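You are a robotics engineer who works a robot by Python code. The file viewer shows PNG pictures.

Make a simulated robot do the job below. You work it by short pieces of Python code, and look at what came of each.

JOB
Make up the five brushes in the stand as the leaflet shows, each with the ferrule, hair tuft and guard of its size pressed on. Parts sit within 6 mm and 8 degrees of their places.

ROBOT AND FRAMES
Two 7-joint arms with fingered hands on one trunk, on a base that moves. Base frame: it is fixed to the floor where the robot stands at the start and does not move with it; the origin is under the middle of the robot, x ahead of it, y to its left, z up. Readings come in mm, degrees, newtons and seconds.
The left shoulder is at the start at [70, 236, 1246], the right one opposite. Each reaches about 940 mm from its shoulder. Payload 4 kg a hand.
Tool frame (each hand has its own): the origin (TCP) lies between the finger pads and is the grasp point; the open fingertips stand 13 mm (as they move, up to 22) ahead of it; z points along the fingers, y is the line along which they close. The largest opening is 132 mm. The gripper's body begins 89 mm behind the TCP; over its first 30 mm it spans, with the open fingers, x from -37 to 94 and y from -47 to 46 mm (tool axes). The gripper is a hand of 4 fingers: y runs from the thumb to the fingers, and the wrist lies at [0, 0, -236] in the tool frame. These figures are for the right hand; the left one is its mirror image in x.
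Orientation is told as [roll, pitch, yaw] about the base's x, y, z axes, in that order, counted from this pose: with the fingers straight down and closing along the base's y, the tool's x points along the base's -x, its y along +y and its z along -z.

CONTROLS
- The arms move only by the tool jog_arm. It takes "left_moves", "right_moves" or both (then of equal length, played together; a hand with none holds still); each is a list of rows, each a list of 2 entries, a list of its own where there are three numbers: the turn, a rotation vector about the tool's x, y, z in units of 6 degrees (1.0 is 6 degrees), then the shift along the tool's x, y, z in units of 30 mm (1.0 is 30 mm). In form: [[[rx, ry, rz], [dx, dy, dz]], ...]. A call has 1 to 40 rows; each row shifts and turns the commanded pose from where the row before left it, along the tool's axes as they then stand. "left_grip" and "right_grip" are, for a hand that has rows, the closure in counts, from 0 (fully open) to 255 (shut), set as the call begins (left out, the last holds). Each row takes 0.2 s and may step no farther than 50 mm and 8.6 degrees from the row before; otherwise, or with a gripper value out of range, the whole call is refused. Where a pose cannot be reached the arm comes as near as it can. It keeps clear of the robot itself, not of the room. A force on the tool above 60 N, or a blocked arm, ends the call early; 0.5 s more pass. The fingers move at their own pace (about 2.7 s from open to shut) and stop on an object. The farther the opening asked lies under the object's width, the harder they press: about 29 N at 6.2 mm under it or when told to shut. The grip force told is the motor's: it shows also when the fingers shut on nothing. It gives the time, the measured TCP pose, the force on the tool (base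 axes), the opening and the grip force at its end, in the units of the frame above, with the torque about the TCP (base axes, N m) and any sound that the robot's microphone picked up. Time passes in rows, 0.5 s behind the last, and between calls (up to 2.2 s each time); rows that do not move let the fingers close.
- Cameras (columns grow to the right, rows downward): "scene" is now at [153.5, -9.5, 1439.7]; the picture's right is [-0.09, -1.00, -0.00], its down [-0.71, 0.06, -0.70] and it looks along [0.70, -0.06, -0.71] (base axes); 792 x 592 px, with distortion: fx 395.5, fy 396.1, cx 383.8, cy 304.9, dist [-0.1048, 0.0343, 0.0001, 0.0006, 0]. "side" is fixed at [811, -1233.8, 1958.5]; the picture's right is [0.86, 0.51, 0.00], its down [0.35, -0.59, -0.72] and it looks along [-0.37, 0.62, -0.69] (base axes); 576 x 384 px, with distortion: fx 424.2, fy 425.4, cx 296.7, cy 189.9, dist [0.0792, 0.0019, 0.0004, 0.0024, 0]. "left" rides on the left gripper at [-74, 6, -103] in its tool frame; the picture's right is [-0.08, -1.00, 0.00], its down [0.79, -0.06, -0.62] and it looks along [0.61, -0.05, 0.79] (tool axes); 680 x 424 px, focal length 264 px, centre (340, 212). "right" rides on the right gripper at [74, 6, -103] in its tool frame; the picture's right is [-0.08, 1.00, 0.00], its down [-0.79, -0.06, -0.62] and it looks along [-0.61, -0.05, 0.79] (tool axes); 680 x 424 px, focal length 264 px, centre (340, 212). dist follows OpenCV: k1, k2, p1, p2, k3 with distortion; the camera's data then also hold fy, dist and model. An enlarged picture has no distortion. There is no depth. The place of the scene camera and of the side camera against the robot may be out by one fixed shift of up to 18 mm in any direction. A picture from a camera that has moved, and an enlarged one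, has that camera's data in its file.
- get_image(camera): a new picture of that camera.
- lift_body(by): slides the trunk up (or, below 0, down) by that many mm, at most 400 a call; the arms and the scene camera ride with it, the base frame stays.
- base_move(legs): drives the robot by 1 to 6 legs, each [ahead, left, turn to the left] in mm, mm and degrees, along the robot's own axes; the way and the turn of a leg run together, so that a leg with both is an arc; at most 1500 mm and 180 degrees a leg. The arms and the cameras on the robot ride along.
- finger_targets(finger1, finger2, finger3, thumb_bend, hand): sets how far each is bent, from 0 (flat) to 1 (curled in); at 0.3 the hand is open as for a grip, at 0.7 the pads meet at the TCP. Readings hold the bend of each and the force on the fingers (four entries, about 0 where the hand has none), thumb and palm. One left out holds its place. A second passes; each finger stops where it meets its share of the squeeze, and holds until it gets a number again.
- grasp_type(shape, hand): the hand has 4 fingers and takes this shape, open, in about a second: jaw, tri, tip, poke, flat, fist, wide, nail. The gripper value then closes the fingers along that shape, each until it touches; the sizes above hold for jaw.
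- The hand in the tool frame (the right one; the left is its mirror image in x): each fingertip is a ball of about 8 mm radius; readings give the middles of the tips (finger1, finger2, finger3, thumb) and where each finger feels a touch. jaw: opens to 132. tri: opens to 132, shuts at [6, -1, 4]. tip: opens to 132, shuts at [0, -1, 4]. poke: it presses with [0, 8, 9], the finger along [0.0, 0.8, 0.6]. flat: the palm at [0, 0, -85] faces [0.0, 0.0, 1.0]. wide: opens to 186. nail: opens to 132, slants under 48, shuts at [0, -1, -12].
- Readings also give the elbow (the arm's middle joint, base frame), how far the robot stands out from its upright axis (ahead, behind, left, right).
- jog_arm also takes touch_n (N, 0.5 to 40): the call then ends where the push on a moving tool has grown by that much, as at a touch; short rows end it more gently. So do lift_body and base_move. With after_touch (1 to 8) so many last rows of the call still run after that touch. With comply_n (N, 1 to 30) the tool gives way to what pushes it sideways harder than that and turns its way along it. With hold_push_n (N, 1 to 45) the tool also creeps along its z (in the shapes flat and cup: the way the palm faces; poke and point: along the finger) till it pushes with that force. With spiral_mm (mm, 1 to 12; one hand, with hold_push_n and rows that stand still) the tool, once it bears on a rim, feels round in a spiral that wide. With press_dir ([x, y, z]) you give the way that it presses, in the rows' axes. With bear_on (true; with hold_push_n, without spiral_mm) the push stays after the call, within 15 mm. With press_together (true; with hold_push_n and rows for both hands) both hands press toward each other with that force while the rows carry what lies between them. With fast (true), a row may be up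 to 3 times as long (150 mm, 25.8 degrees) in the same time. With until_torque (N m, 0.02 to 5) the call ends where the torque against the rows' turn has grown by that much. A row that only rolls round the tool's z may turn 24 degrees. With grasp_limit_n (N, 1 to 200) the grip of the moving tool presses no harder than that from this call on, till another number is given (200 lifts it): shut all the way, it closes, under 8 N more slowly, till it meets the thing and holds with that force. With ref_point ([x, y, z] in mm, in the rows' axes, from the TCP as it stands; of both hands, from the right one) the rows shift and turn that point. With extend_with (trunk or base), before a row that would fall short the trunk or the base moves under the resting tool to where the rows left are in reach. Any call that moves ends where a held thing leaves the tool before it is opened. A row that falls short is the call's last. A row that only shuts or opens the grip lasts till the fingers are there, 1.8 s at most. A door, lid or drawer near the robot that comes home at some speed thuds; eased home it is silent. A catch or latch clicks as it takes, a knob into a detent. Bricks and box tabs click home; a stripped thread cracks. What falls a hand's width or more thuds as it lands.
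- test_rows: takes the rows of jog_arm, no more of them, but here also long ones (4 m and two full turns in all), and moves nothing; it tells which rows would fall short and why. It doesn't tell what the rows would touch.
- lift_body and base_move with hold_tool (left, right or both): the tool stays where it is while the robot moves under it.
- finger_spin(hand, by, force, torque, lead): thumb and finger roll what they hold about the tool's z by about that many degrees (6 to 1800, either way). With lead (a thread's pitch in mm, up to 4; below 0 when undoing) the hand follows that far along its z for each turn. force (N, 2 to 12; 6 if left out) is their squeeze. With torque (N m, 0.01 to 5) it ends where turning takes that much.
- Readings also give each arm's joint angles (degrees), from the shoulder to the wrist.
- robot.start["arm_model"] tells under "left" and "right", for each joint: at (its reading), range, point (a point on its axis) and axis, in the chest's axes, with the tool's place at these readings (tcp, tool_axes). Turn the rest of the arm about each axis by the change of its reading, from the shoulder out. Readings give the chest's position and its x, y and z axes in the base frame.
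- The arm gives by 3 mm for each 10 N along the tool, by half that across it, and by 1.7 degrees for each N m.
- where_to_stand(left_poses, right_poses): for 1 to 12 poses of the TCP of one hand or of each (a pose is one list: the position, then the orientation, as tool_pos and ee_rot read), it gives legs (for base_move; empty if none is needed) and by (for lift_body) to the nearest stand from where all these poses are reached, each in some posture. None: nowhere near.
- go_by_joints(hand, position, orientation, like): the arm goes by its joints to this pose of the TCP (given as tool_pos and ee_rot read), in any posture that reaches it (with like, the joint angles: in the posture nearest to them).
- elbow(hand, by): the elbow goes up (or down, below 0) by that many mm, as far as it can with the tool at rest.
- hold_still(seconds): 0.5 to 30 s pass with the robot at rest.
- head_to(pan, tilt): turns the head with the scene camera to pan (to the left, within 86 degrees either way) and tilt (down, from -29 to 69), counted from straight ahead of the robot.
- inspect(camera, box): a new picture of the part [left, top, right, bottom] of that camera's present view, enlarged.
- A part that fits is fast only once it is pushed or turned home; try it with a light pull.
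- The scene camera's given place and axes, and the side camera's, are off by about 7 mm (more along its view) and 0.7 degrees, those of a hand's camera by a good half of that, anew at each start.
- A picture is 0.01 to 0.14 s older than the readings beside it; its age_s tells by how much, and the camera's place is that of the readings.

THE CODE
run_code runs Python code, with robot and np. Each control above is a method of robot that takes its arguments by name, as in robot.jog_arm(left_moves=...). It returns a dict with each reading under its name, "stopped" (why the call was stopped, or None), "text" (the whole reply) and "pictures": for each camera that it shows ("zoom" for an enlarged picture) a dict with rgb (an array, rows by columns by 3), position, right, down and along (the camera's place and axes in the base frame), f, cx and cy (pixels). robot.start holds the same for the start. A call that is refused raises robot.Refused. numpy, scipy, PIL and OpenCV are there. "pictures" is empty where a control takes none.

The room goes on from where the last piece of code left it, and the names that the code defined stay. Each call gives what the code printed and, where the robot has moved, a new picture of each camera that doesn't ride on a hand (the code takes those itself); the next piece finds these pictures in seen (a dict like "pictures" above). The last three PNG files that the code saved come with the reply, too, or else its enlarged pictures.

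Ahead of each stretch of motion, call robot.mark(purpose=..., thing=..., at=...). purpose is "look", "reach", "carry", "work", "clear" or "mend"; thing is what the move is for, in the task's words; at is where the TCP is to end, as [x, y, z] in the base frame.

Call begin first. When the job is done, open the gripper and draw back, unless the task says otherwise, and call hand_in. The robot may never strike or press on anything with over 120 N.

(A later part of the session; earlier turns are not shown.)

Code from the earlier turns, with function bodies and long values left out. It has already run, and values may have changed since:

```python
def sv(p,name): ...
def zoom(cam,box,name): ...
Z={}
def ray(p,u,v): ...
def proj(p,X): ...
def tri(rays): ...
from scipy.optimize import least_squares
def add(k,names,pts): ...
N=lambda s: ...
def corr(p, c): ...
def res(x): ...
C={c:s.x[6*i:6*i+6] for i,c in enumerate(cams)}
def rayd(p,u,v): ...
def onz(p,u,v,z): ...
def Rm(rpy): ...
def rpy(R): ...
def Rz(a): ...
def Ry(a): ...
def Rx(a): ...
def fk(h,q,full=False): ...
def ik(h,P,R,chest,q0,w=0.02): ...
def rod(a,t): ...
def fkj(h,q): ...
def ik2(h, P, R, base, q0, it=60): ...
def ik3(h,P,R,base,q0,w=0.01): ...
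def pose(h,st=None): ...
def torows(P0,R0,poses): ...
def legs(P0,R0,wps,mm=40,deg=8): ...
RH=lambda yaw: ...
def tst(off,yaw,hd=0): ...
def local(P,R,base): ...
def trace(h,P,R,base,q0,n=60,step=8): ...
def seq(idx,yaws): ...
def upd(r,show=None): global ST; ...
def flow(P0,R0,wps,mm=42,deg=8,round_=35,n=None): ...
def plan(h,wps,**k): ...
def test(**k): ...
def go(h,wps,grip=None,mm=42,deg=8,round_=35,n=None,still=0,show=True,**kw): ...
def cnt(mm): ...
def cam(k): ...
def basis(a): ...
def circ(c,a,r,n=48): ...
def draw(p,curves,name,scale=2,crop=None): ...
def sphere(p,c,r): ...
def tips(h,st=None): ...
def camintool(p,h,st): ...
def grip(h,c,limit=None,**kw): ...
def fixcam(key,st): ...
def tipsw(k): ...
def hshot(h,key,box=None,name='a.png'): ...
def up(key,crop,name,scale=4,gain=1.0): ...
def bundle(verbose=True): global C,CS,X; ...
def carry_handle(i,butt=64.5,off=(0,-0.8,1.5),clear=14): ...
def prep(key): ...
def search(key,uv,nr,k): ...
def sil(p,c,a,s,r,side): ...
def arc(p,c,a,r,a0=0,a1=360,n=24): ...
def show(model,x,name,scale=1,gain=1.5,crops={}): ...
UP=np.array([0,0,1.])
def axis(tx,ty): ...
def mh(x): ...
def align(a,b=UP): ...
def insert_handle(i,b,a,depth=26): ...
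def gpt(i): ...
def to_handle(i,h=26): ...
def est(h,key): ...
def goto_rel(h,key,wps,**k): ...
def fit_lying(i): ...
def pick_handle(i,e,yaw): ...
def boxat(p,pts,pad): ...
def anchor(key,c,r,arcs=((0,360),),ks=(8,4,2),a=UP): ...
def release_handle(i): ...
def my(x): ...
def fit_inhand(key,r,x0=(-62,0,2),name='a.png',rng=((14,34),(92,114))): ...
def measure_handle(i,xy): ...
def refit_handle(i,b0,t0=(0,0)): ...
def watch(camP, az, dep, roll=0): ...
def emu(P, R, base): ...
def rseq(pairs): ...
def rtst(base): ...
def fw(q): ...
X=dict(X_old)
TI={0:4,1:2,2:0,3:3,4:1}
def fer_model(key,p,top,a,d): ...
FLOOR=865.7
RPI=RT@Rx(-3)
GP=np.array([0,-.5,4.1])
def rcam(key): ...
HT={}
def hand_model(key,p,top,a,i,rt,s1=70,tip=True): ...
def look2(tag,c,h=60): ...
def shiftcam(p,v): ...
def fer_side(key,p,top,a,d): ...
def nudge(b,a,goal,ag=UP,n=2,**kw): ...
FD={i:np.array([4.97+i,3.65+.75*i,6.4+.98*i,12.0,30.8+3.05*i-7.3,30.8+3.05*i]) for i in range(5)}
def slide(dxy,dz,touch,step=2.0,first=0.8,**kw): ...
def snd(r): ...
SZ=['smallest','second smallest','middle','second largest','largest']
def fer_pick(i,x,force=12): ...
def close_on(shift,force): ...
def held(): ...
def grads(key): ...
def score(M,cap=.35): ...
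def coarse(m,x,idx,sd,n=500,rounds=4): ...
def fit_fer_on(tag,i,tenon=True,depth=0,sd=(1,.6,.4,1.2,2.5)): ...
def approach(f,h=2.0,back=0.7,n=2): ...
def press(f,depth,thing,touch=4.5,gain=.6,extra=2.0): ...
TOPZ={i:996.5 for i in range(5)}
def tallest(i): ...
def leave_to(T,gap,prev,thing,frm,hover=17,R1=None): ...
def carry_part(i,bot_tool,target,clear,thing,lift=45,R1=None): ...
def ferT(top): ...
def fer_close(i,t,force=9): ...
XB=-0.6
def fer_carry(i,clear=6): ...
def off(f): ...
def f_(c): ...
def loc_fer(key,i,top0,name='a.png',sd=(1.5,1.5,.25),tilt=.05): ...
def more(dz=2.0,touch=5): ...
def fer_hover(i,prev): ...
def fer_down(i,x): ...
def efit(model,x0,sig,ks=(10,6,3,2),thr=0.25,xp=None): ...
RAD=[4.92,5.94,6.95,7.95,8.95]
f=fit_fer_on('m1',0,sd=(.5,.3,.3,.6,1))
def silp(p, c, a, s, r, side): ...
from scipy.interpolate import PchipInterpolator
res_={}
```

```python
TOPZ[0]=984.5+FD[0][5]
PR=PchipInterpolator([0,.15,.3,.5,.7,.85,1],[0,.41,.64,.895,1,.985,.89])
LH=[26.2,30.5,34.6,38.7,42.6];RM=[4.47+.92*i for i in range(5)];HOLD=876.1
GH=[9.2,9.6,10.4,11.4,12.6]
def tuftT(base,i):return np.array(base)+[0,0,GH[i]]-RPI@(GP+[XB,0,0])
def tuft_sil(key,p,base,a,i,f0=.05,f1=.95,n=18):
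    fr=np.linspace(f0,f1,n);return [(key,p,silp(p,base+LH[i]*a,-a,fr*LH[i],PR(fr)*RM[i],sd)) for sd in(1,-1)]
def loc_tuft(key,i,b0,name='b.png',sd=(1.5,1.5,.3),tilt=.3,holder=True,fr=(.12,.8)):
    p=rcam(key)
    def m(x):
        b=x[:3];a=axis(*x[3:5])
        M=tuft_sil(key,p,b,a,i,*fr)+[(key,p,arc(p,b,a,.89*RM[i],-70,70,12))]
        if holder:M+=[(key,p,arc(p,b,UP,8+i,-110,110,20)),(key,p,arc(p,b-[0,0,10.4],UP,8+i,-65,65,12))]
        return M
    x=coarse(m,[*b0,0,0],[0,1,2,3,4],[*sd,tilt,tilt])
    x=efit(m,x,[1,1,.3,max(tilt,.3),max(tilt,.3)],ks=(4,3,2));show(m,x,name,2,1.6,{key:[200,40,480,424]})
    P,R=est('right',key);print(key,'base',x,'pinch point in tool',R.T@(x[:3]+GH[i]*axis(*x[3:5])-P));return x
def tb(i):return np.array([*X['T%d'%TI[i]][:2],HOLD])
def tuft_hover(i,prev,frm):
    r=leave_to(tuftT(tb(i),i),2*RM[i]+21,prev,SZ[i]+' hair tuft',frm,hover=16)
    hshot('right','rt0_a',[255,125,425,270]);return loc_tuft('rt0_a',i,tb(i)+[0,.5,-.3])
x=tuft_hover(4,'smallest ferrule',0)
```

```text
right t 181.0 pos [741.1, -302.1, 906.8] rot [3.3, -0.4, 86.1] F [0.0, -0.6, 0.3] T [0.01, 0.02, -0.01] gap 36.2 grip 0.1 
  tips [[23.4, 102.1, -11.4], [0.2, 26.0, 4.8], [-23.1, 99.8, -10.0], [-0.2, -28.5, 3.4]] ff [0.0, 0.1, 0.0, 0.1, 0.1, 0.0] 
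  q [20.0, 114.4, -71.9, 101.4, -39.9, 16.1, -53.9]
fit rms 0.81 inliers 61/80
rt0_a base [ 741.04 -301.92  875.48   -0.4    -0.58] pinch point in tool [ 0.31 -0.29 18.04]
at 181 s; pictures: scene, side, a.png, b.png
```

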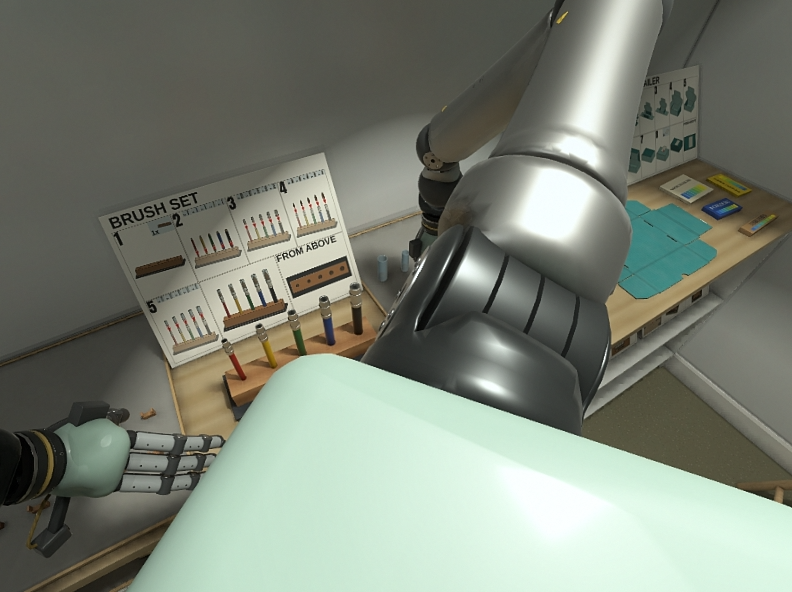

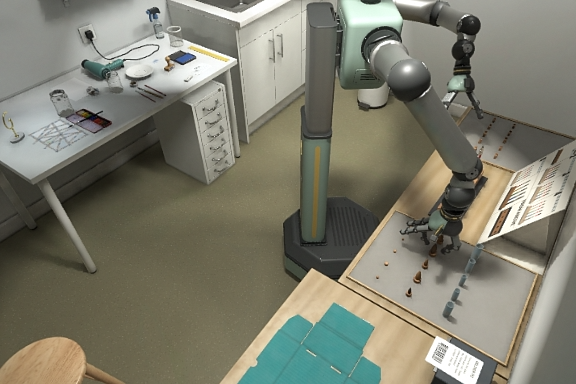

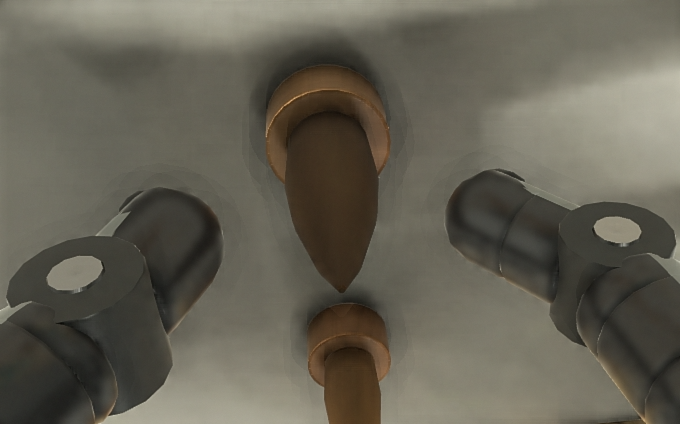

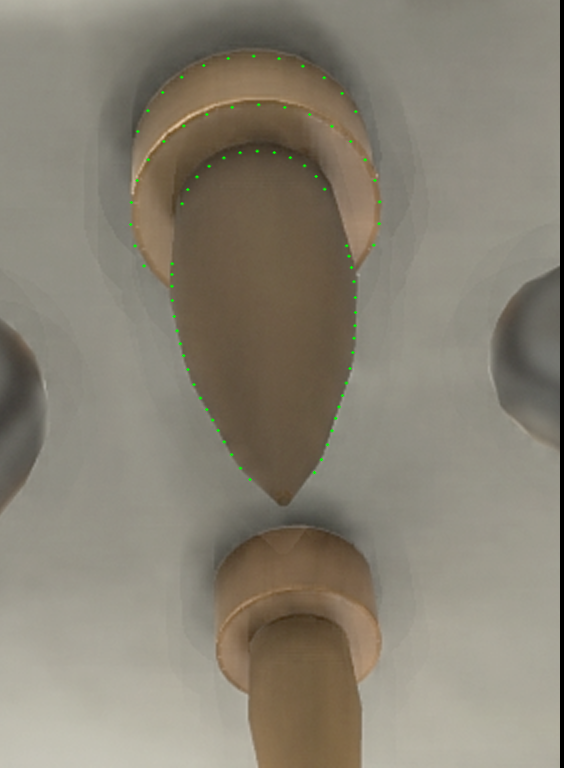

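```python
def tuft_down(i,x):
    P,R=est('right','rt0_a');T=tuftT(x[:3],i);e=R.T@(T-P)
    for k,db in((0,.3),(1,.8)):e[k]=np.sign(e[k])*max(0,abs(e[k])-db)
    goto_rel('right','rt0_a',[(P+R@e,R)],mm=8)
    hshot('right','rt1_a',[255,140,425,290]);P1,R1=est('right','rt1_a')
    x=loc_tuft('rt1_a',i,tb(i)+[0,.5,-.3],sd=(1.2,1.2,.3));return R1.T@(x[:3]+[0,0,GH[i]]-P1)
t=tuft_down(4,x);print(t)
```

```text
right t 182.5 pos [741.8, -302.3, 893.9] rot [3.3, -0.4, 86.1] F [0.6, -0.4, -0.1] T [0.0, 0.0, 0.02] gap 36.2 grip 0.2 
  tips [[23.4, 102.1, -11.4], [0.2, 26.0, 4.8], [-23.1, 99.8, -10.0], [-0.2, -28.5, 3.4]] ff [0.1, 0.0, 0.1, 0.0, 0.0, 0.1] 
  q [19.6, 112.9, -72.5, 100.3, -39.0, 15.5, -54.0]
fit rms 0.81 inliers 61/80
rt1_a base [ 740.97 -302.85  875.47    0.03   -0.38] pinch point in tool [0.24 1.03 5.4 ]
[0.16 1.05 5.4 ]
at 183 s; pictures: scene, side, a.png, b.png
```

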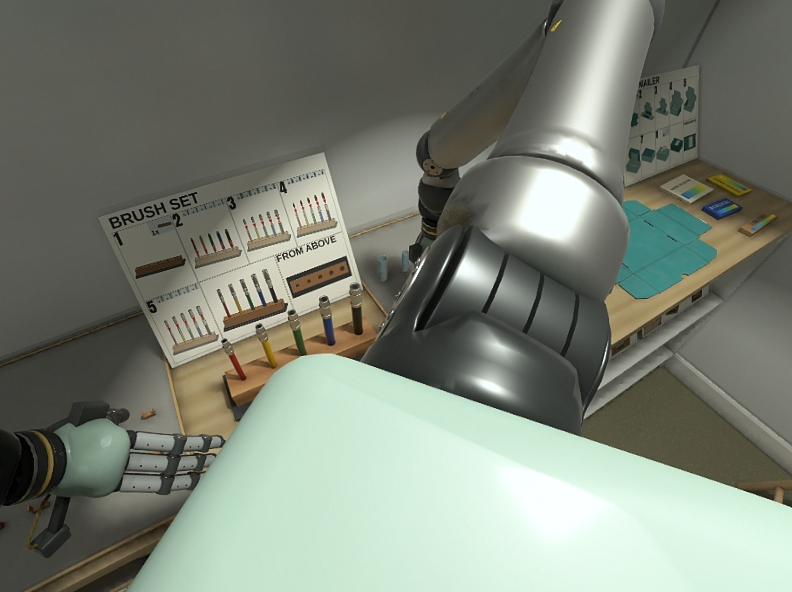

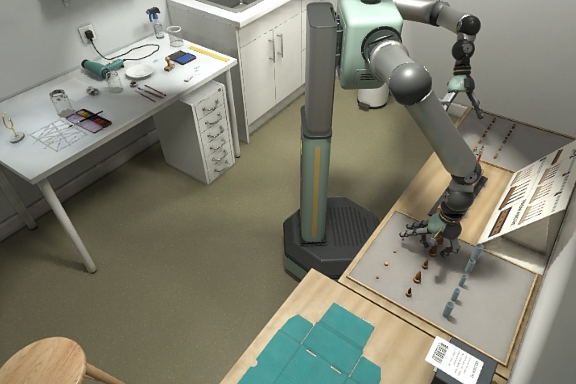

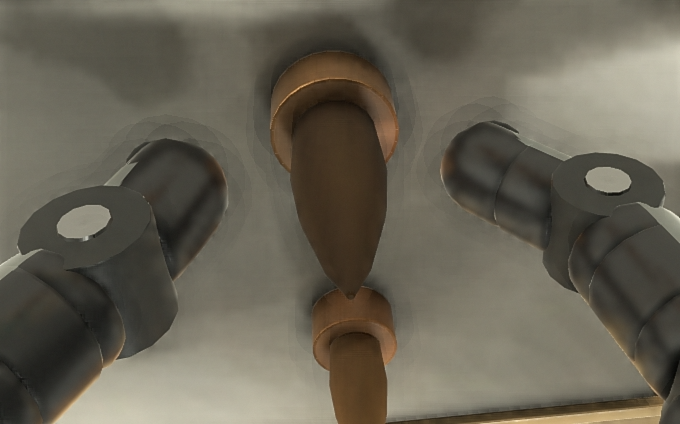

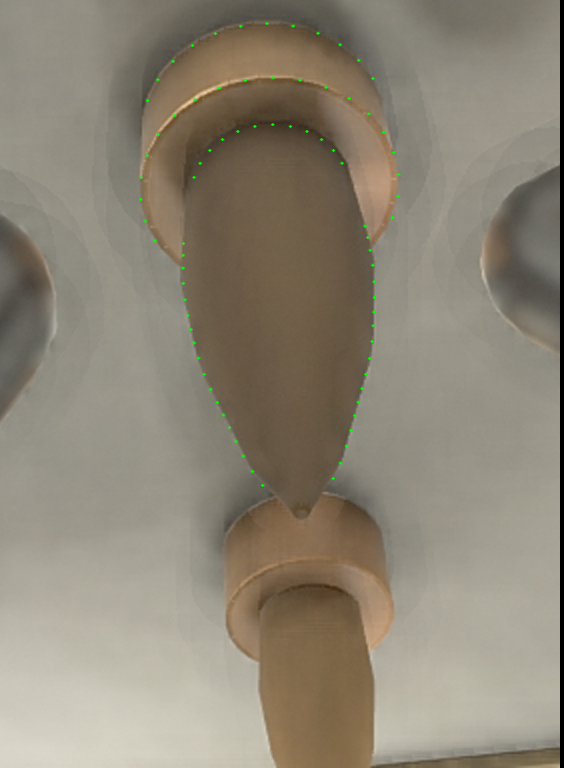

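View /tmp

```text
4.0K	/tmp
```

```python
names=['pose','est','upd','go','goto_rel','flow','torows','cnt','grip','held','hshot','zoom','rcam','cam','corr','shiftcam','proj','arc','sil','silp','circ','axis','align','efit','coarse','show','boxat','look2','fit_fer_on','hand_model','fer_side','approach','off','nudge','slide','press','more','snd','leave_to','carry_part','tuftT','tb','tuft_sil','loc_tuft','tuft_hover','tuft_down']
hshot('right','rt1_a',[255,140,425,290]);P1,R1=est('right','rt1_a')
x=loc_tuft('rt1_a',4,tb(4)+[0,.5,-.3],sd=(1.2,1.2,.3))
hshot('right','rt1',None,'c.png')
print(PR(np.linspace(0,1,11)),RM,LH,GH)
```

```text
fit rms 0.77 inliers 58/80
rt1_a base [ 741.03 -303.15  875.78   -0.2    -0.52] pinch point in tool [0.56 1.02 5.09]
[0.   0.3  0.5  0.64 0.78 0.9  0.97 1.   0.99 0.97 0.89] [4.47, 5.39, 6.31, 7.23, 8.15] [26.2, 30.5, 34.6, 38.7, 42.6] [9.2, 9.6, 10.4, 11.4, 12.6]
at 183 s; pictures: a.png, b.png, c.png
```

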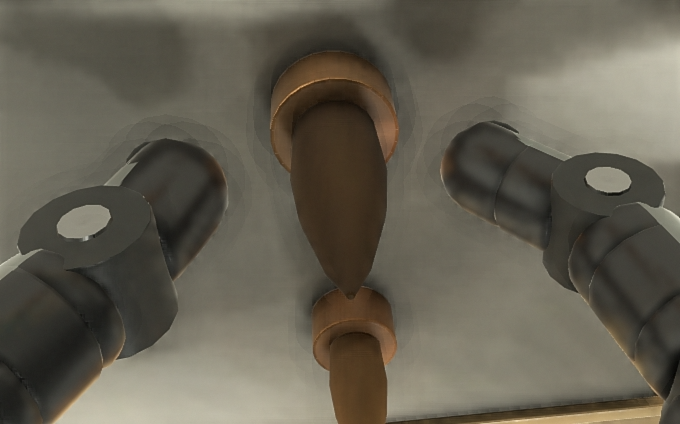

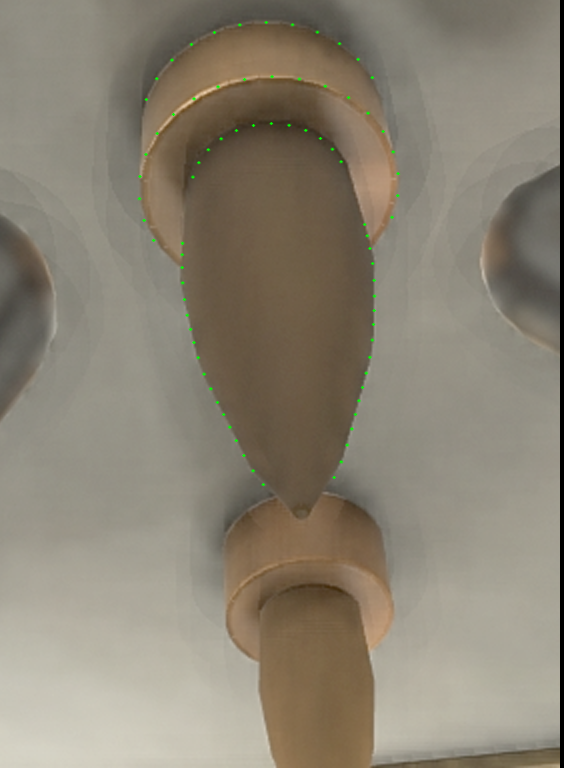

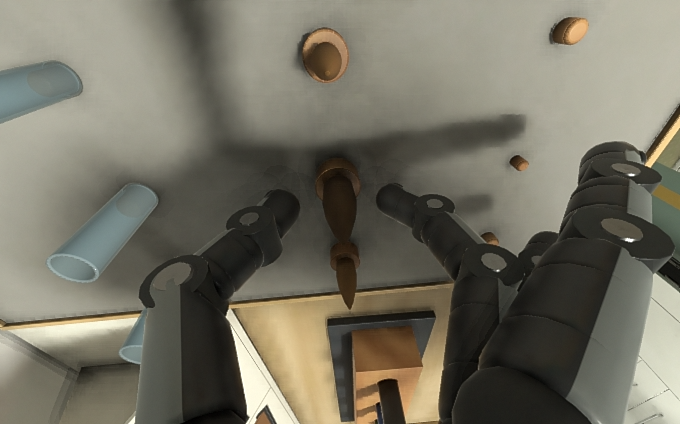

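```python
P,R=pose('right')
r=upd(robot.jog_arm(right_moves=[[[0,0,0],[0.8/30,0.8/30,0.8/30]]],right_grip=cnt(27)),['right'])
hshot('right','rt1_a',[255,140,425,290])
x=loc_tuft('rt1_a',4,tb(4)+[0,.5,-.3],sd=(1.2,1.2,.3))
```

```text
right t 183.2 pos [741.2, -304.1, 892.9] rot [3.3, -0.4, 86.1] F [1.3, -0.1, 0.0] T [0.0, -0.02, 0.03] gap 30.7 grip 0.1 
  tips [[23.0, 103.4, -11.9], [0.1, 21.3, 4.9], [-23.1, 101.8, -11.5], [-0.5, -24.7, 2.8]] ff [0.0, 0.0, 0.0, 0.0, 0.0, 0.0] 
  q [19.6, 112.9, -72.9, 100.4, -38.7, 15.4, -54.0]
fit rms 0.87 inliers 59/80
rt1_a base [ 741.76 -302.01  875.36   -0.7    -0.41] pinch point in tool [-1.14 -0.56  4.68]
at 183 s; pictures: scene, side, a.png, b.png
```

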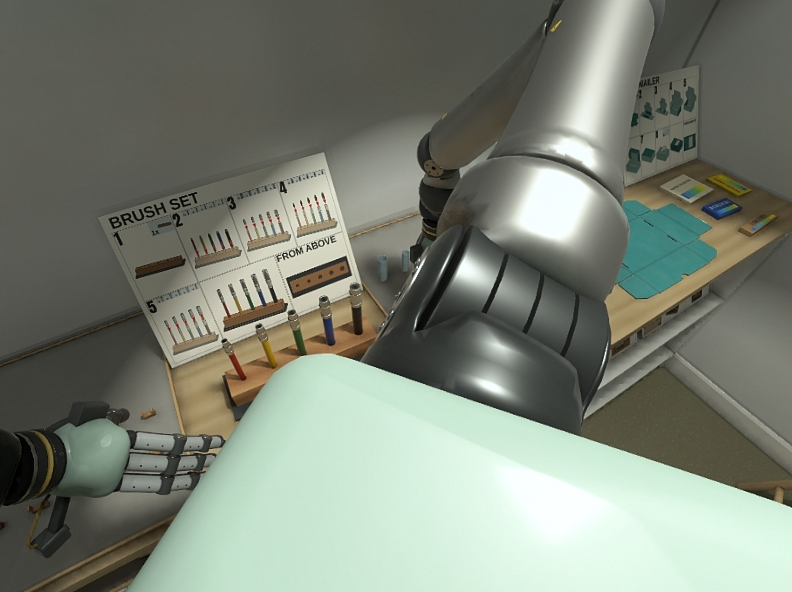

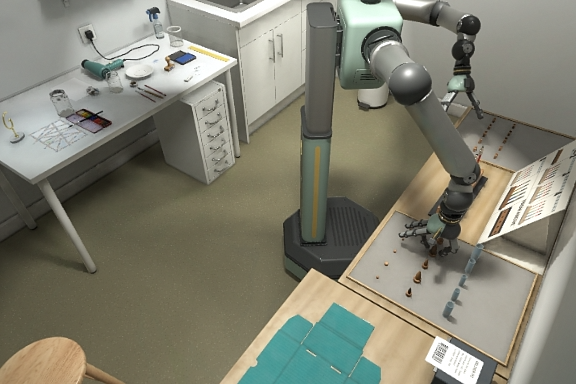

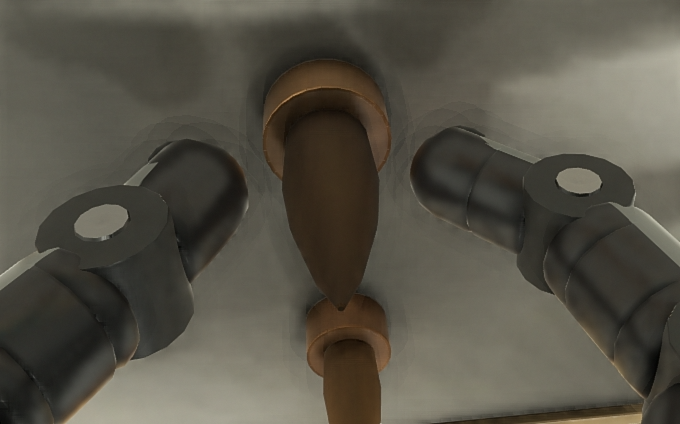

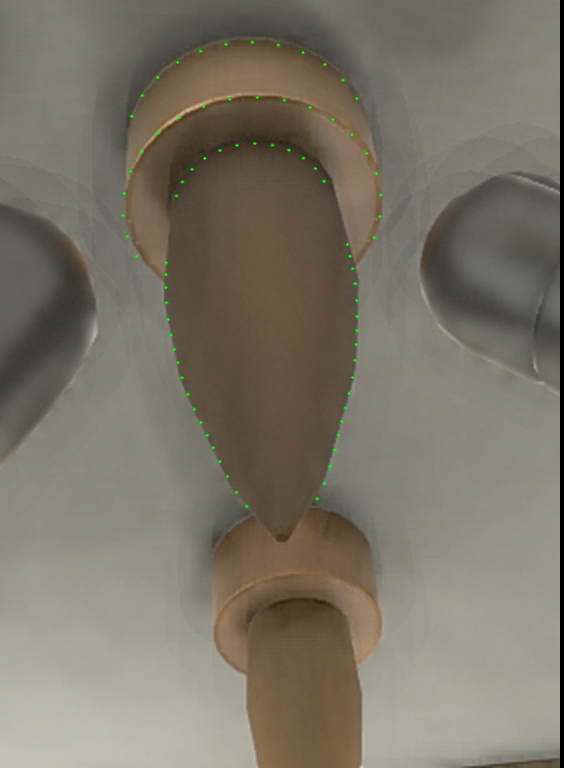

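```python
r=grip('right',255,9)
print(r.get('right_touch'))
hshot('right','rt2_a',[255,140,425,290])
x=loc_tuft('rt2_a',4,tb(4)+[0,.5,-.3],sd=(1.2,1.2,.3),tilt=2,holder=False)
```

```text
right t 184.7 pos [741.3, -304.0, 892.9] rot [3.3, -0.4, 86.1] F [-1.1, 0.9, -0.5] T [0.0, 0.02, 0.0] gap 13.0 grip 9.1 
  tips [[23.8, 91.6, -2.6], [0.0, 13.3, 4.9], [-23.1, 92.0, -4.1], [-0.4, -16.3, 3.0]] ff [0.0, 8.4, 0.0, 0.0, 8.5, 0.0] 
  q [19.6, 112.9, -72.9, 100.4, -38.7, 15.4, -54.0]
[None, [0.9, 7.6, 3.2], None, [0.2, -8.3, 2.6]]
fit rms 0.95 inliers 30/48
rt2_a base [ 741.54 -301.52  875.13    0.12    0.79] pinch point in tool [-1.84 -0.38  4.97]
at 185 s; pictures: scene, side, a.png, b.png
```

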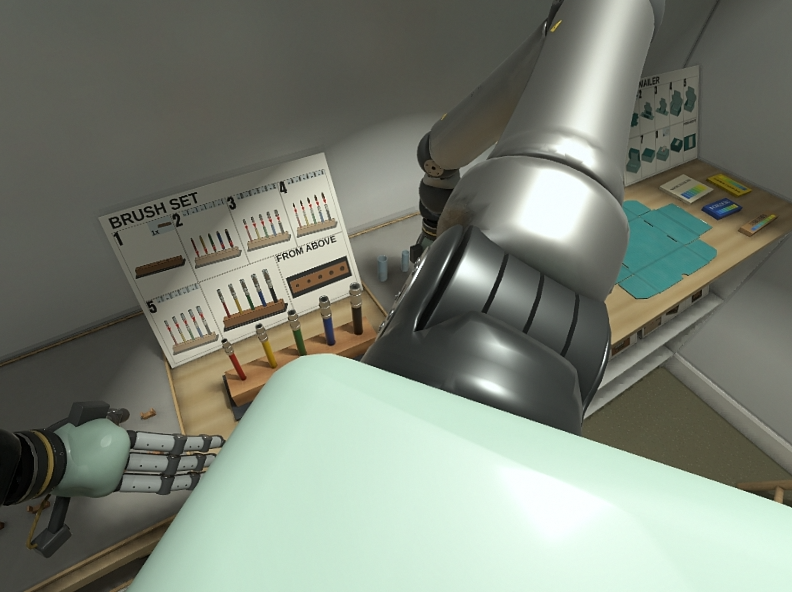

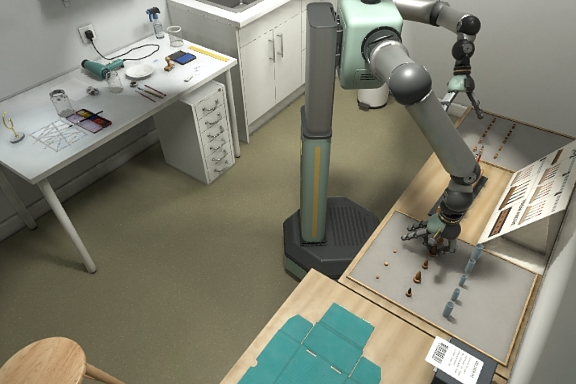

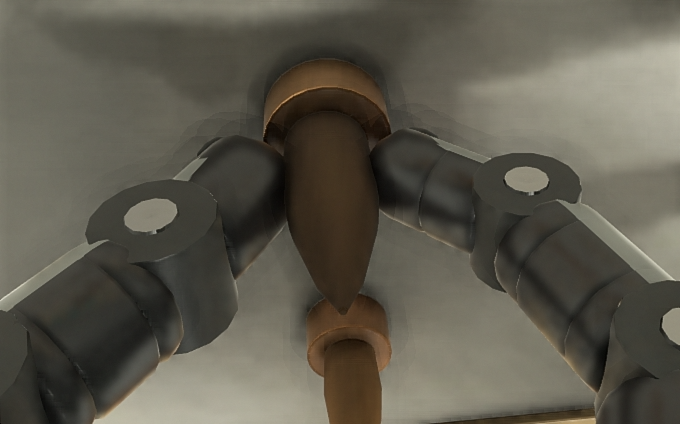

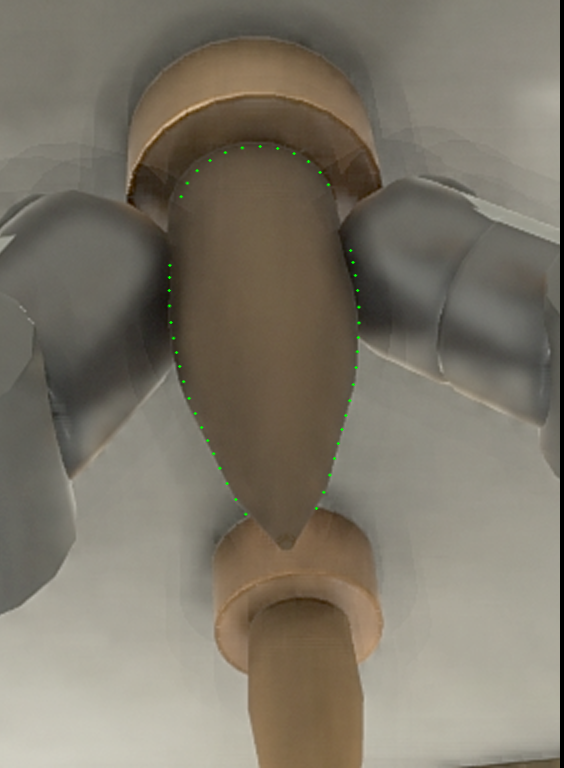

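```python
P,R=est('right','rt2_a');a=axis(*x[3:5]);SL=10.
INH={'base':R.T@(x[:3]-P),'tilt':x[3:5].copy()}
def fertop(i):
    H=X['H%d'%i];ah=HT[i]-(H-[0,0,14]);ah/=np.linalg.norm(ah);return HT[i]+ah*(TOPZ0[i]-HT[i][2])/ah[2]
TOPZ0=dict(TOPZ)
bot=R.T@(x[:3]-SL*a-P);print(bot,fertop(4))
r=carry_part(4,bot,fertop(4),7,'largest hair tuft')
print(held())
look2('t3',fertop(4),h=60)
```

```text
[-1.38 -1.66 27.53] [ 727.28 -110.83 1027.5 ]
right t 187.3 pos [725.4, -110.7, 1059.7] rot [2.9, 0.6, 86.0] F [-0.5, 0.0, -0.1] T [0.02, -0.02, 0.0] gap 12.7 grip 9.3 
  tips [[22.9, 79.4, 2.5], [0.0, 13.3, 4.9], [-23.0, 77.2, 3.7], [-0.4, -16.3, 3.0]] ff [0.0, 8.2, 0.1, 0.0, 8.2, 0.0] 
  q [16.5, 124.9, -32.5, 129.3, -60.8, 20.4, -23.1]
True
at 187 s; pictures: scene, side, a.png, b.png
```

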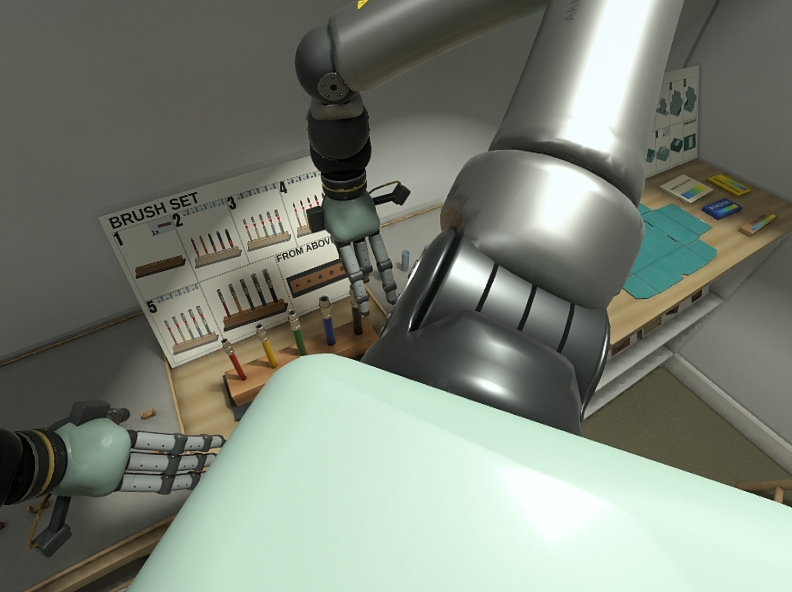

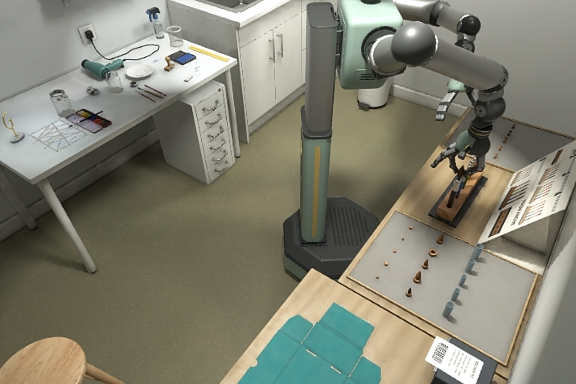

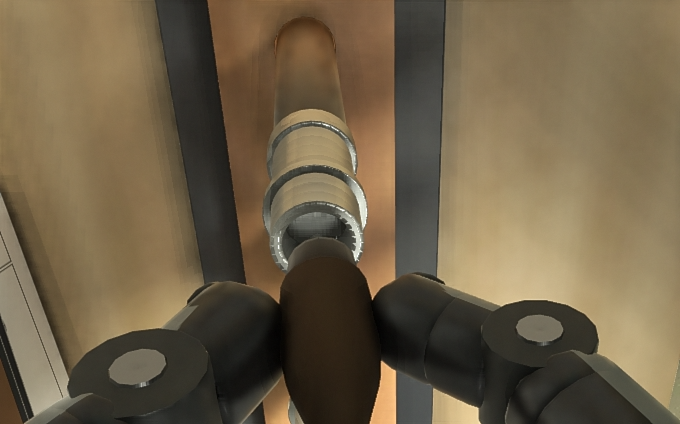

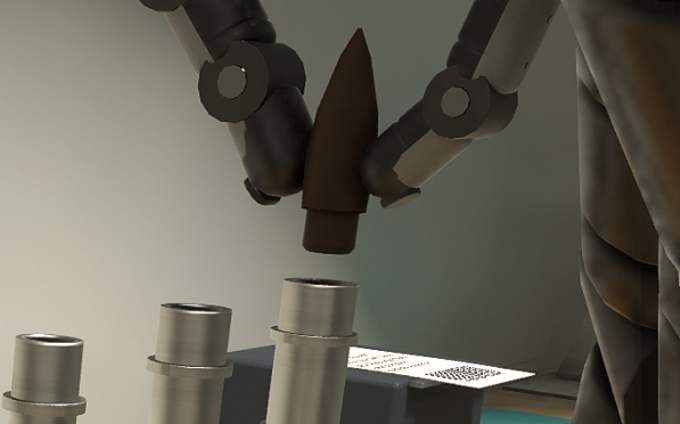

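```python
RS={i:.7*(5+i) for i in range(5)}
FT={i:fertop(i) for i in range(5)}
def look3(tag,c,h=60):
    hshot('right','r%s_b'%tag,[280,175,400,285],'c.png');look2(tag,c,h)
def fer_models(kr,c1,kl,c2,ft,ah,i,rim=True):
    d=FD[i];H=X['H%d'%i];M=[]
    for s in(1,-1):M+=[(kr,c1,sil(c1,ft,ah,-np.linspace(d[5]+22,ft[2]-915,10),RAD[i],s))]
    M+=[(kr,c1,arc(c1,H,UP,RAD[i]+.4,-60,60,8))]
    M+=[(kr,c1,arc(c1,ft-d[3]*ah,ah,d[2],-75,75,14)),(kr,c1,arc(c1,ft-d[3]*ah,ah,d[0],-60,60,12)),(kr,c1,arc(c1,ft-d[4]*ah,ah,d[2],-80,80,16)),(kr,c1,arc(c1,ft-d[4]*ah,ah,d[0],-60,60,10)),(kr,c1,arc(c1,ft-d[5]*ah,ah,d[2],-65,65,12))]
    if rim:M+=[(kr,c1,arc(c1,ft,ah,d[0]-.15,-70,70,14)),(kl,c2,arc(c2,ft,ah,d[0]-.3,110,250,10))]
    for s in(1,-1):M+=[(kl,c2,sil(c2,ft,ah,-np.linspace(1.5,9.5,6),d[0],s)),(kl,c2,sil(c2,ft,ah,-np.linspace(d[3]+5,d[4]-3,5),d[0],s))]
    M+=[(kl,c2,arc(c2,ft-d[3]*ah,ah,d[2],-70,70,10))]
    return M
def fit_tuft_on(tag,i,shape=False,sd=(1,.6,.4,1.2,2.5),stem=True,depth=0):
    kr,kb,kl='r%s_a'%tag,'r%s_b'%tag,'l%s_a'%tag;cr=rcam(kr);cb=rcam(kb);cl=corr(Z[kl],C['l']+CS['lw0']);H=X['H%d'%i]
    cb=dict(cb)
    for k in('position','right','down','along'):cb[k]=cr[k]
    P,R=est('right',kr)
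    def m(x,part=1,fer=1,left=1):
        ft=x[:3];ah=ft-(H-[0,0,14]);ah/=np.linalg.norm(ah)
        b=P+x[8:11]+R@x[3:6];a=R@RPI.T@axis(*x[6:8]);rs,sl=x[13:15]
        c1=shiftcam(cr,x[8:11]);c3=shiftcam(cb,x[8:11]);c2=shiftcam(cl,cl['right']*x[11]+cl['down']*x[12]);M=[]
        if fer:M+=fer_models(kr,c1,kl,c2,ft,ah,i,rim=True)
        if part:
            M+=tuft_sil(kb,c3,b,a,i,.05,.5,12)+[(kr,c1,arc(c1,b,a,.89*RM[i],-65,65,12))]
            if stem:M+=[(kr,c1,arc(c1,b-(sl-.5)*a,a,rs,-70,70,14))]
            if left:
                M+=tuft_sil(kl,c2,b,a,i,.03,.5,12)
                for s in(1,-1):M+=[(kl,c2,sil(c2,b,a,-np.linspace(1.2,max(1.5,sl-2-depth),6),rs,s))]
                if stem:M+=[(kl,c2,arc(c2,b-sl*a,a,rs-.6,-70,70,10))]
                M+=[(kl,c2,arc(c2,b,a,.89*RM[i],-70,70,8))]
        return M
    sg=[1.2,1.2,.2,.7,.7,.7,2,2,1,1,.7,.7,.7]+([.5,1] if shape else [.01,.01])
    x=np.array([*FT[i],*INH['base'],*INH['tilt'],-.1,-1,1.,0,0,RS[i],SL])
    x=coarse(lambda x:m(x,0,1),x,[0,1,8,9,10,11,12],[1,1,.8,.8,.5,.4,.4])
    x=efit(lambda x:m(x,0),x,sg,ks=(5,3))
    x=coarse(lambda x:m(x,1,0),x,[3,4,5,6,7],sd)
    x=efit(m,x,sg,ks=(4,3,2))
    show(m,x,'a.png',2,1.6,{kr:[230,0,450,424],kb:[230,0,450,424],kl:[220,0,460,424]})
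    ah=x[:3]-(H-[0,0,14]);ah/=np.linalg.norm(ah);a=R@RPI.T@axis(*x[6:8]);b=P+x[8:11]+R@x[3:6]-x[14]*a
    INH['base']=x[3:6];INH['tilt']=x[6:8];FT[i]=np.array([x[0],x[1],FT[i][2]])
    print('ferrule top',x[:3],'lean',np.degrees(ah[:2]),'| stem bottom - top',b-x[:3],'tilt',np.degrees(a[:2]),'| in tool',x[3:8],'cam',x[8:13],'stem',x[13:])
    o=pose('right')[0]-P-x[8:11]
    return dict(b=b+o,a=a,t=x[:3]+o,at=ah)
look3('t3',FT[4]);f=fit_tuft_on('t3',4,shape=True)
```

```text
fit rms 0.69 inliers 122/148
fit rms 0.62 inliers 219/252
ferrule top [ 727.33 -111.46 1027.5 ] lean [ 0.01 -0.03] | stem bottom - top [-0.66  0.07  7.63] tilt [-1.09  0.84] | in tool [-0.61 -1.51 16.01 -1.07  0.25] cam [ 0.23 -1.51  0.87 -0.06 -0.03] stem [6.1  9.51]
at 187 s; pictures: c.png, b.png, a.png
```

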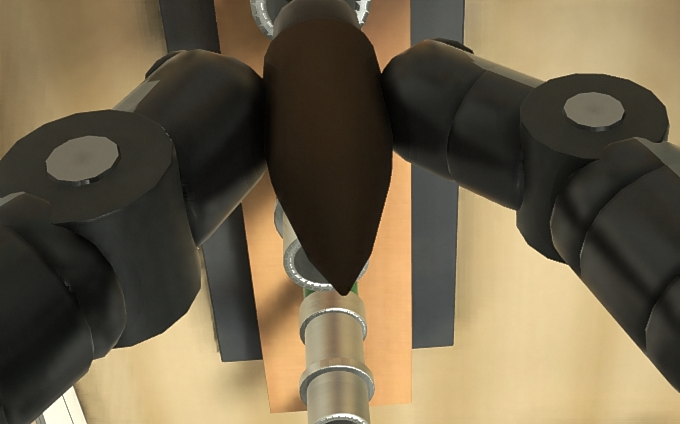

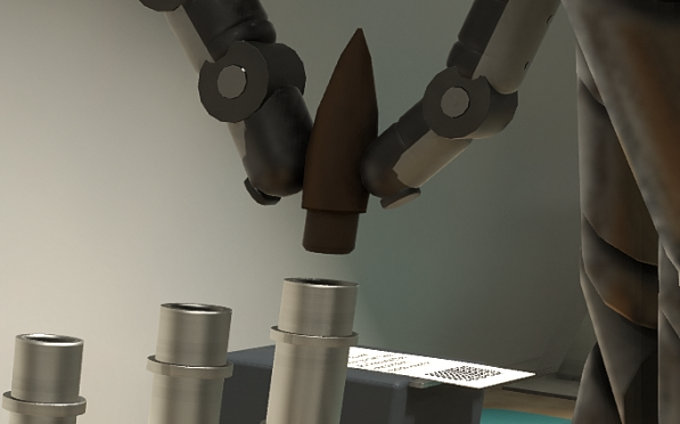

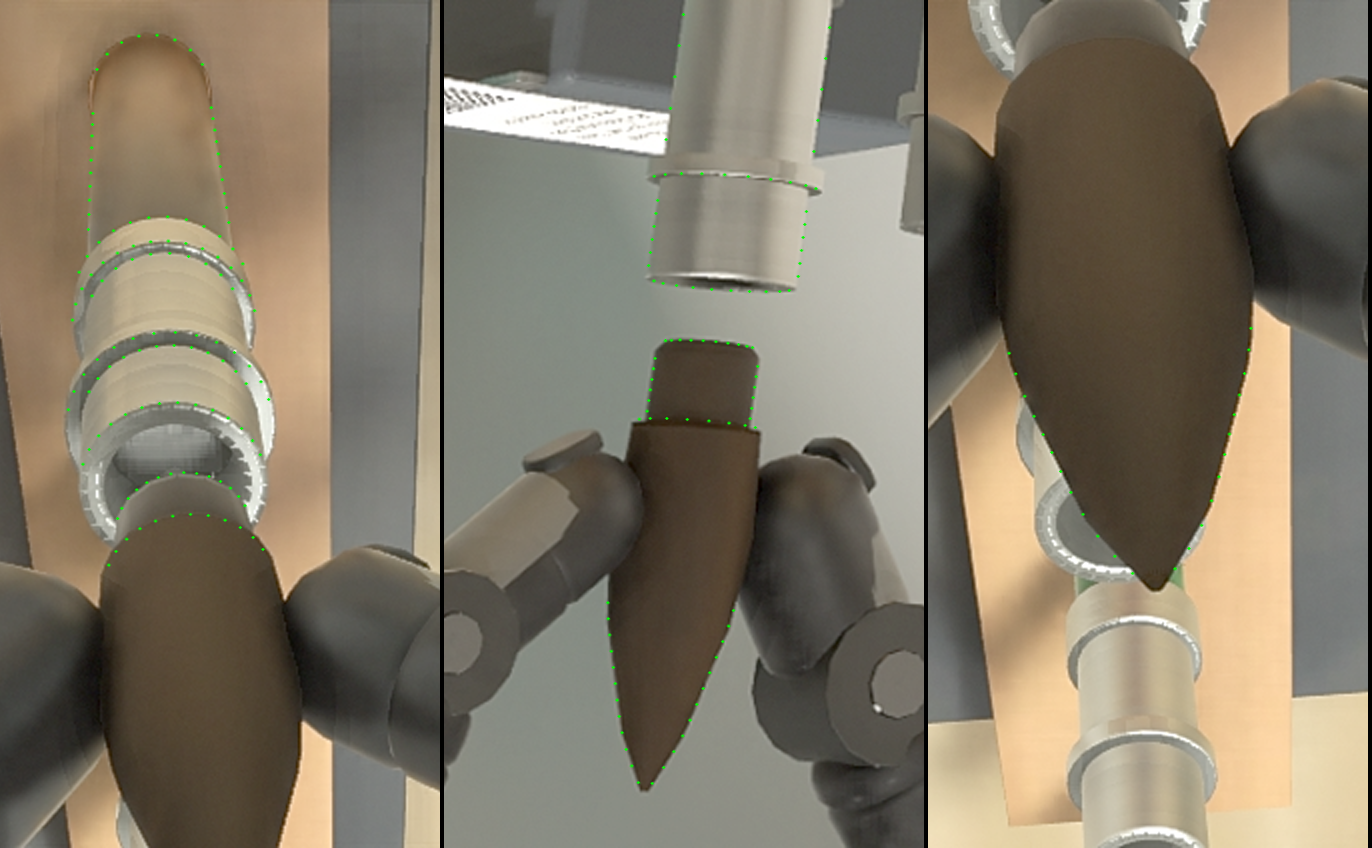

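```python
RS={i:.7*(5+i)-.15 for i in range(5)};SL=9.8
r=approach(f,1.6,.3)
look3('t4',FT[4]);f=fit_tuft_on('t4',4);print(off(f))
```

```text
right t 188.1 pos [726.3, -112.1, 1054.4] rot [4.1, -0.5, 86.1] F [-0.2, 0.8, 0.3] T [-0.01, 0.02, 0.0] gap 12.7 grip 8.9 
  tips [[22.9, 79.4, 2.5], [0.0, 13.3, 4.9], [-23.0, 77.2, 3.7], [-0.4, -16.3, 3.0]] ff [0.1, 8.1, 0.0, 0.0, 8.3, 0.0] 
  q [16.2, 124.0, -33.5, 127.8, -60.2, 21.0, -24.5]
fit rms 0.75 inliers 116/148
fit rms 0.73 inliers 199/252
ferrule top [ 727.45 -111.02 1027.52] lean [0.06 0.16] | stem bottom - top [ 0.98 -1.02  1.45] tilt [-0.49  1.56] | in tool [-0.46 -1.91 17.01 -1.5   2.05] cam [ 0.56 -0.73  1.13  0.18  0.05] stem [6.15 9.8 ]
1.4104225389233025
at 188 s; pictures: scene, side, c.png, b.png, a.png
```

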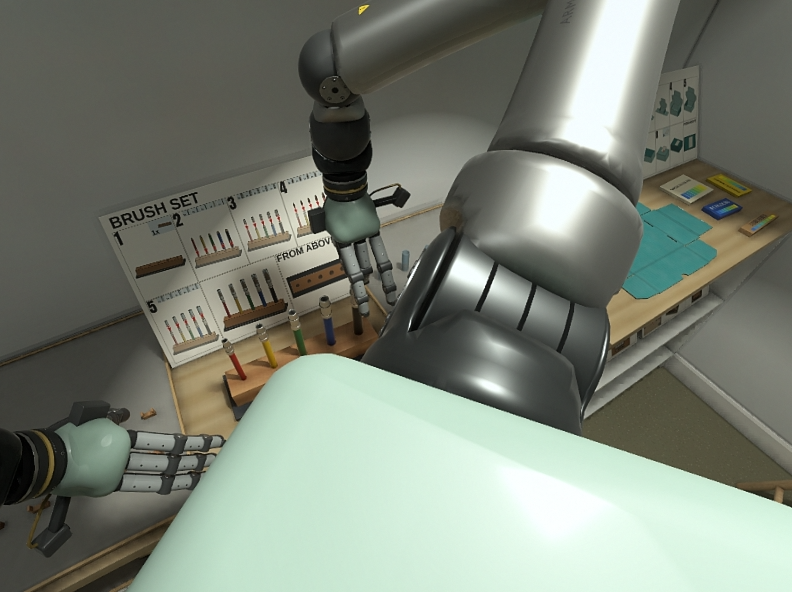

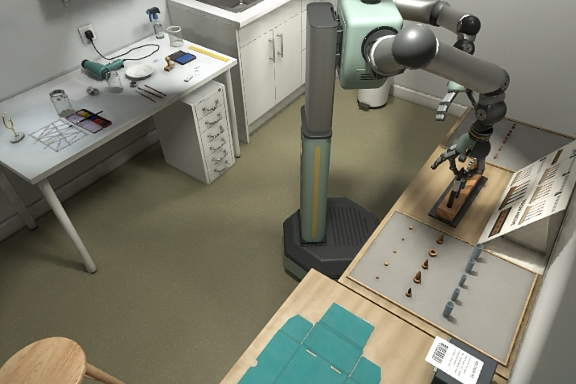

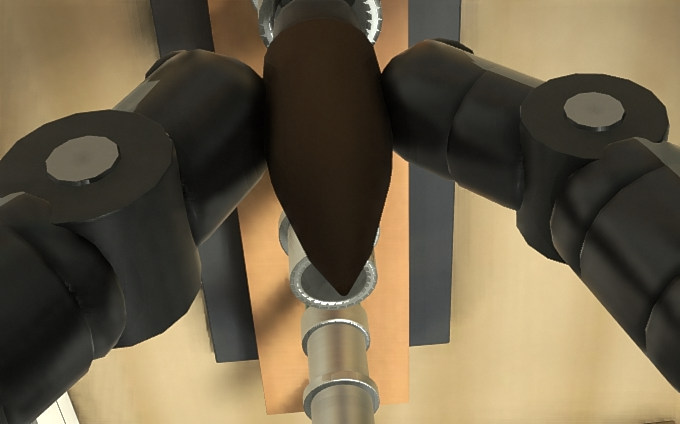

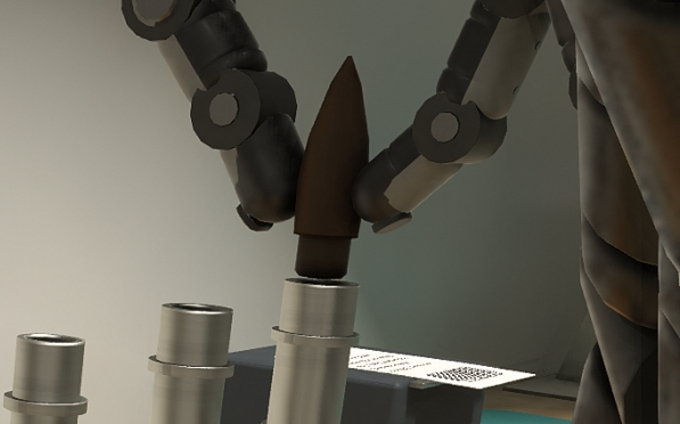

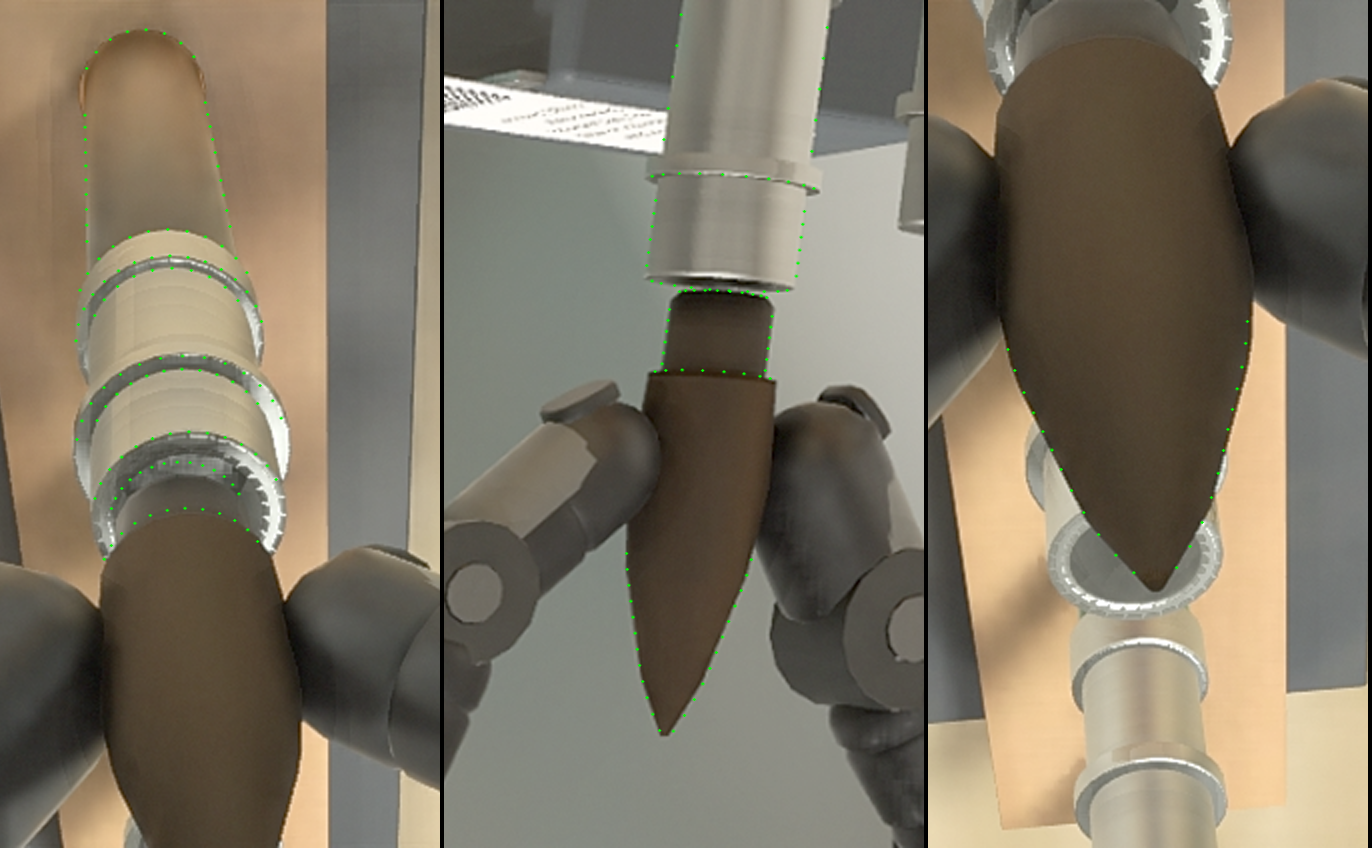

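```python
def fit_tuft_on(tag,i,shape=False,sd=(1,.6,.4,1.2,2.5),stem=True,depth=0,keep=False):
    kr,kb,kl='r%s_a'%tag,'r%s_b'%tag,'l%s_a'%tag;cr=rcam(kr);cb=rcam(kb);cl=corr(Z[kl],C['l']+CS['lw0']);H=X['H%d'%i]
    cb=dict(cb)
    for k in('position','right','down','along'):cb[k]=cr[k]
    P,R=est('right',kr)
    def m(x,part=1,fer=1,left=1):
        ft=x[:3];ah=ft-(H-[0,0,14]);ah/=np.linalg.norm(ah)
        b=P+x[8:11]+R@x[3:6];a=R@RPI.T@axis(*x[6:8]);rs,sl=x[13:15]
        c1=shiftcam(cr,x[8:11]);c3=shiftcam(cb,x[8:11]);c2=shiftcam(cl,cl['right']*x[11]+cl['down']*x[12]);M=[]
        if fer:M+=fer_models(kr,c1,kl,c2,ft,ah,i,rim=True)
        if part:
            M+=tuft_sil(kb,c3,b,a,i,.05,.5,12)+[(kr,c1,arc(c1,b,a,.89*RM[i],-65,65,12))]
            if stem and not keep:M+=[(kr,c1,arc(c1,b-(sl-.8)*a,a,rs,-70,70,14))]
            if left:
                M+=tuft_sil(kl,c2,b,a,i,.03,.5,12)
                if sl-2-depth>2:
                    for s in(1,-1):M+=[(kl,c2,sil(c2,b,a,-np.linspace(1.2,sl-2-depth,6),rs,s))]
                if stem and not keep:M+=[(kl,c2,arc(c2,b-sl*a,a,rs-.6,-70,70,10))]
                M+=[(kl,c2,arc(c2,b,a,.89*RM[i],-70,70,8))]
        return M
    sg=[1.2,1.2,.2]+([.1,.1,.1,.2,.2] if keep else [.7,.7,.7,2,2])+[1,1,.7,.7,.7]+([.5,1] if shape else [.01,.01])
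    x=np.array([*FT[i],*INH['base'],*INH['tilt'],.1,-1,1.,0,0,RS[i],SL])
    x=coarse(lambda x:m(x,0,1),x,[0,1,8,9,10,11,12],[1,1,.8,.8,.5,.4,.4])
    x=efit(lambda x:m(x,0),x,sg,ks=(5,3))
    if not keep:x=coarse(lambda x:m(x,1,0),x,[3,4,5,6,7],sd)
    x=efit(m,x,sg,ks=(4,3,2))
    show(m,x,'a.png',2,1.6,{kr:[230,0,450,424],kb:[230,0,450,424],kl:[220,0,460,424]})
    ah=x[:3]-(H-[0,0,14]);ah/=np.linalg.norm(ah);a=R@RPI.T@axis(*x[6:8]);b=P+x[8:11]+R@x[3:6]-x[14]*a
    INH['base']=x[3:6];INH['tilt']=x[6:8];FT[i]=np.array([x[0],x[1],FT[i][2]])
    print('ferrule top',x[:3],'lean',np.degrees(ah[:2]),'| stem bottom - top',b-x[:3],'tilt',np.degrees(a[:2]),'| in tool',x[3:8],'cam',x[8:13],'stem',x[13:])
    o=pose('right')[0]-P-x[8:11]
    return dict(b=b+o,a=a,t=x[:3]+o,at=ah)
INH={'base':np.array([-.61,-1.51,16.01]),'tilt':np.array([-1.07,.25])}
f=fit_tuft_on('t4',4,keep=True);print(off(f))
```

```text
fit rms 0.76 inliers 118/148
fit rms 0.63 inliers 193/228
ferrule top [ 727.41 -111.3  1027.56] lean [0.04 0.04] | stem bottom - top [ 0.66 -0.04  1.41] tilt [-0.08 -0.24] | in tool [-0.6  -1.52 16.03 -1.09  0.24] cam [ 0.57 -0.49  0.13  0.01  0.12] stem [6.15 9.8 ]
0.6574138417748676
at 188 s; pictures: a.png
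```

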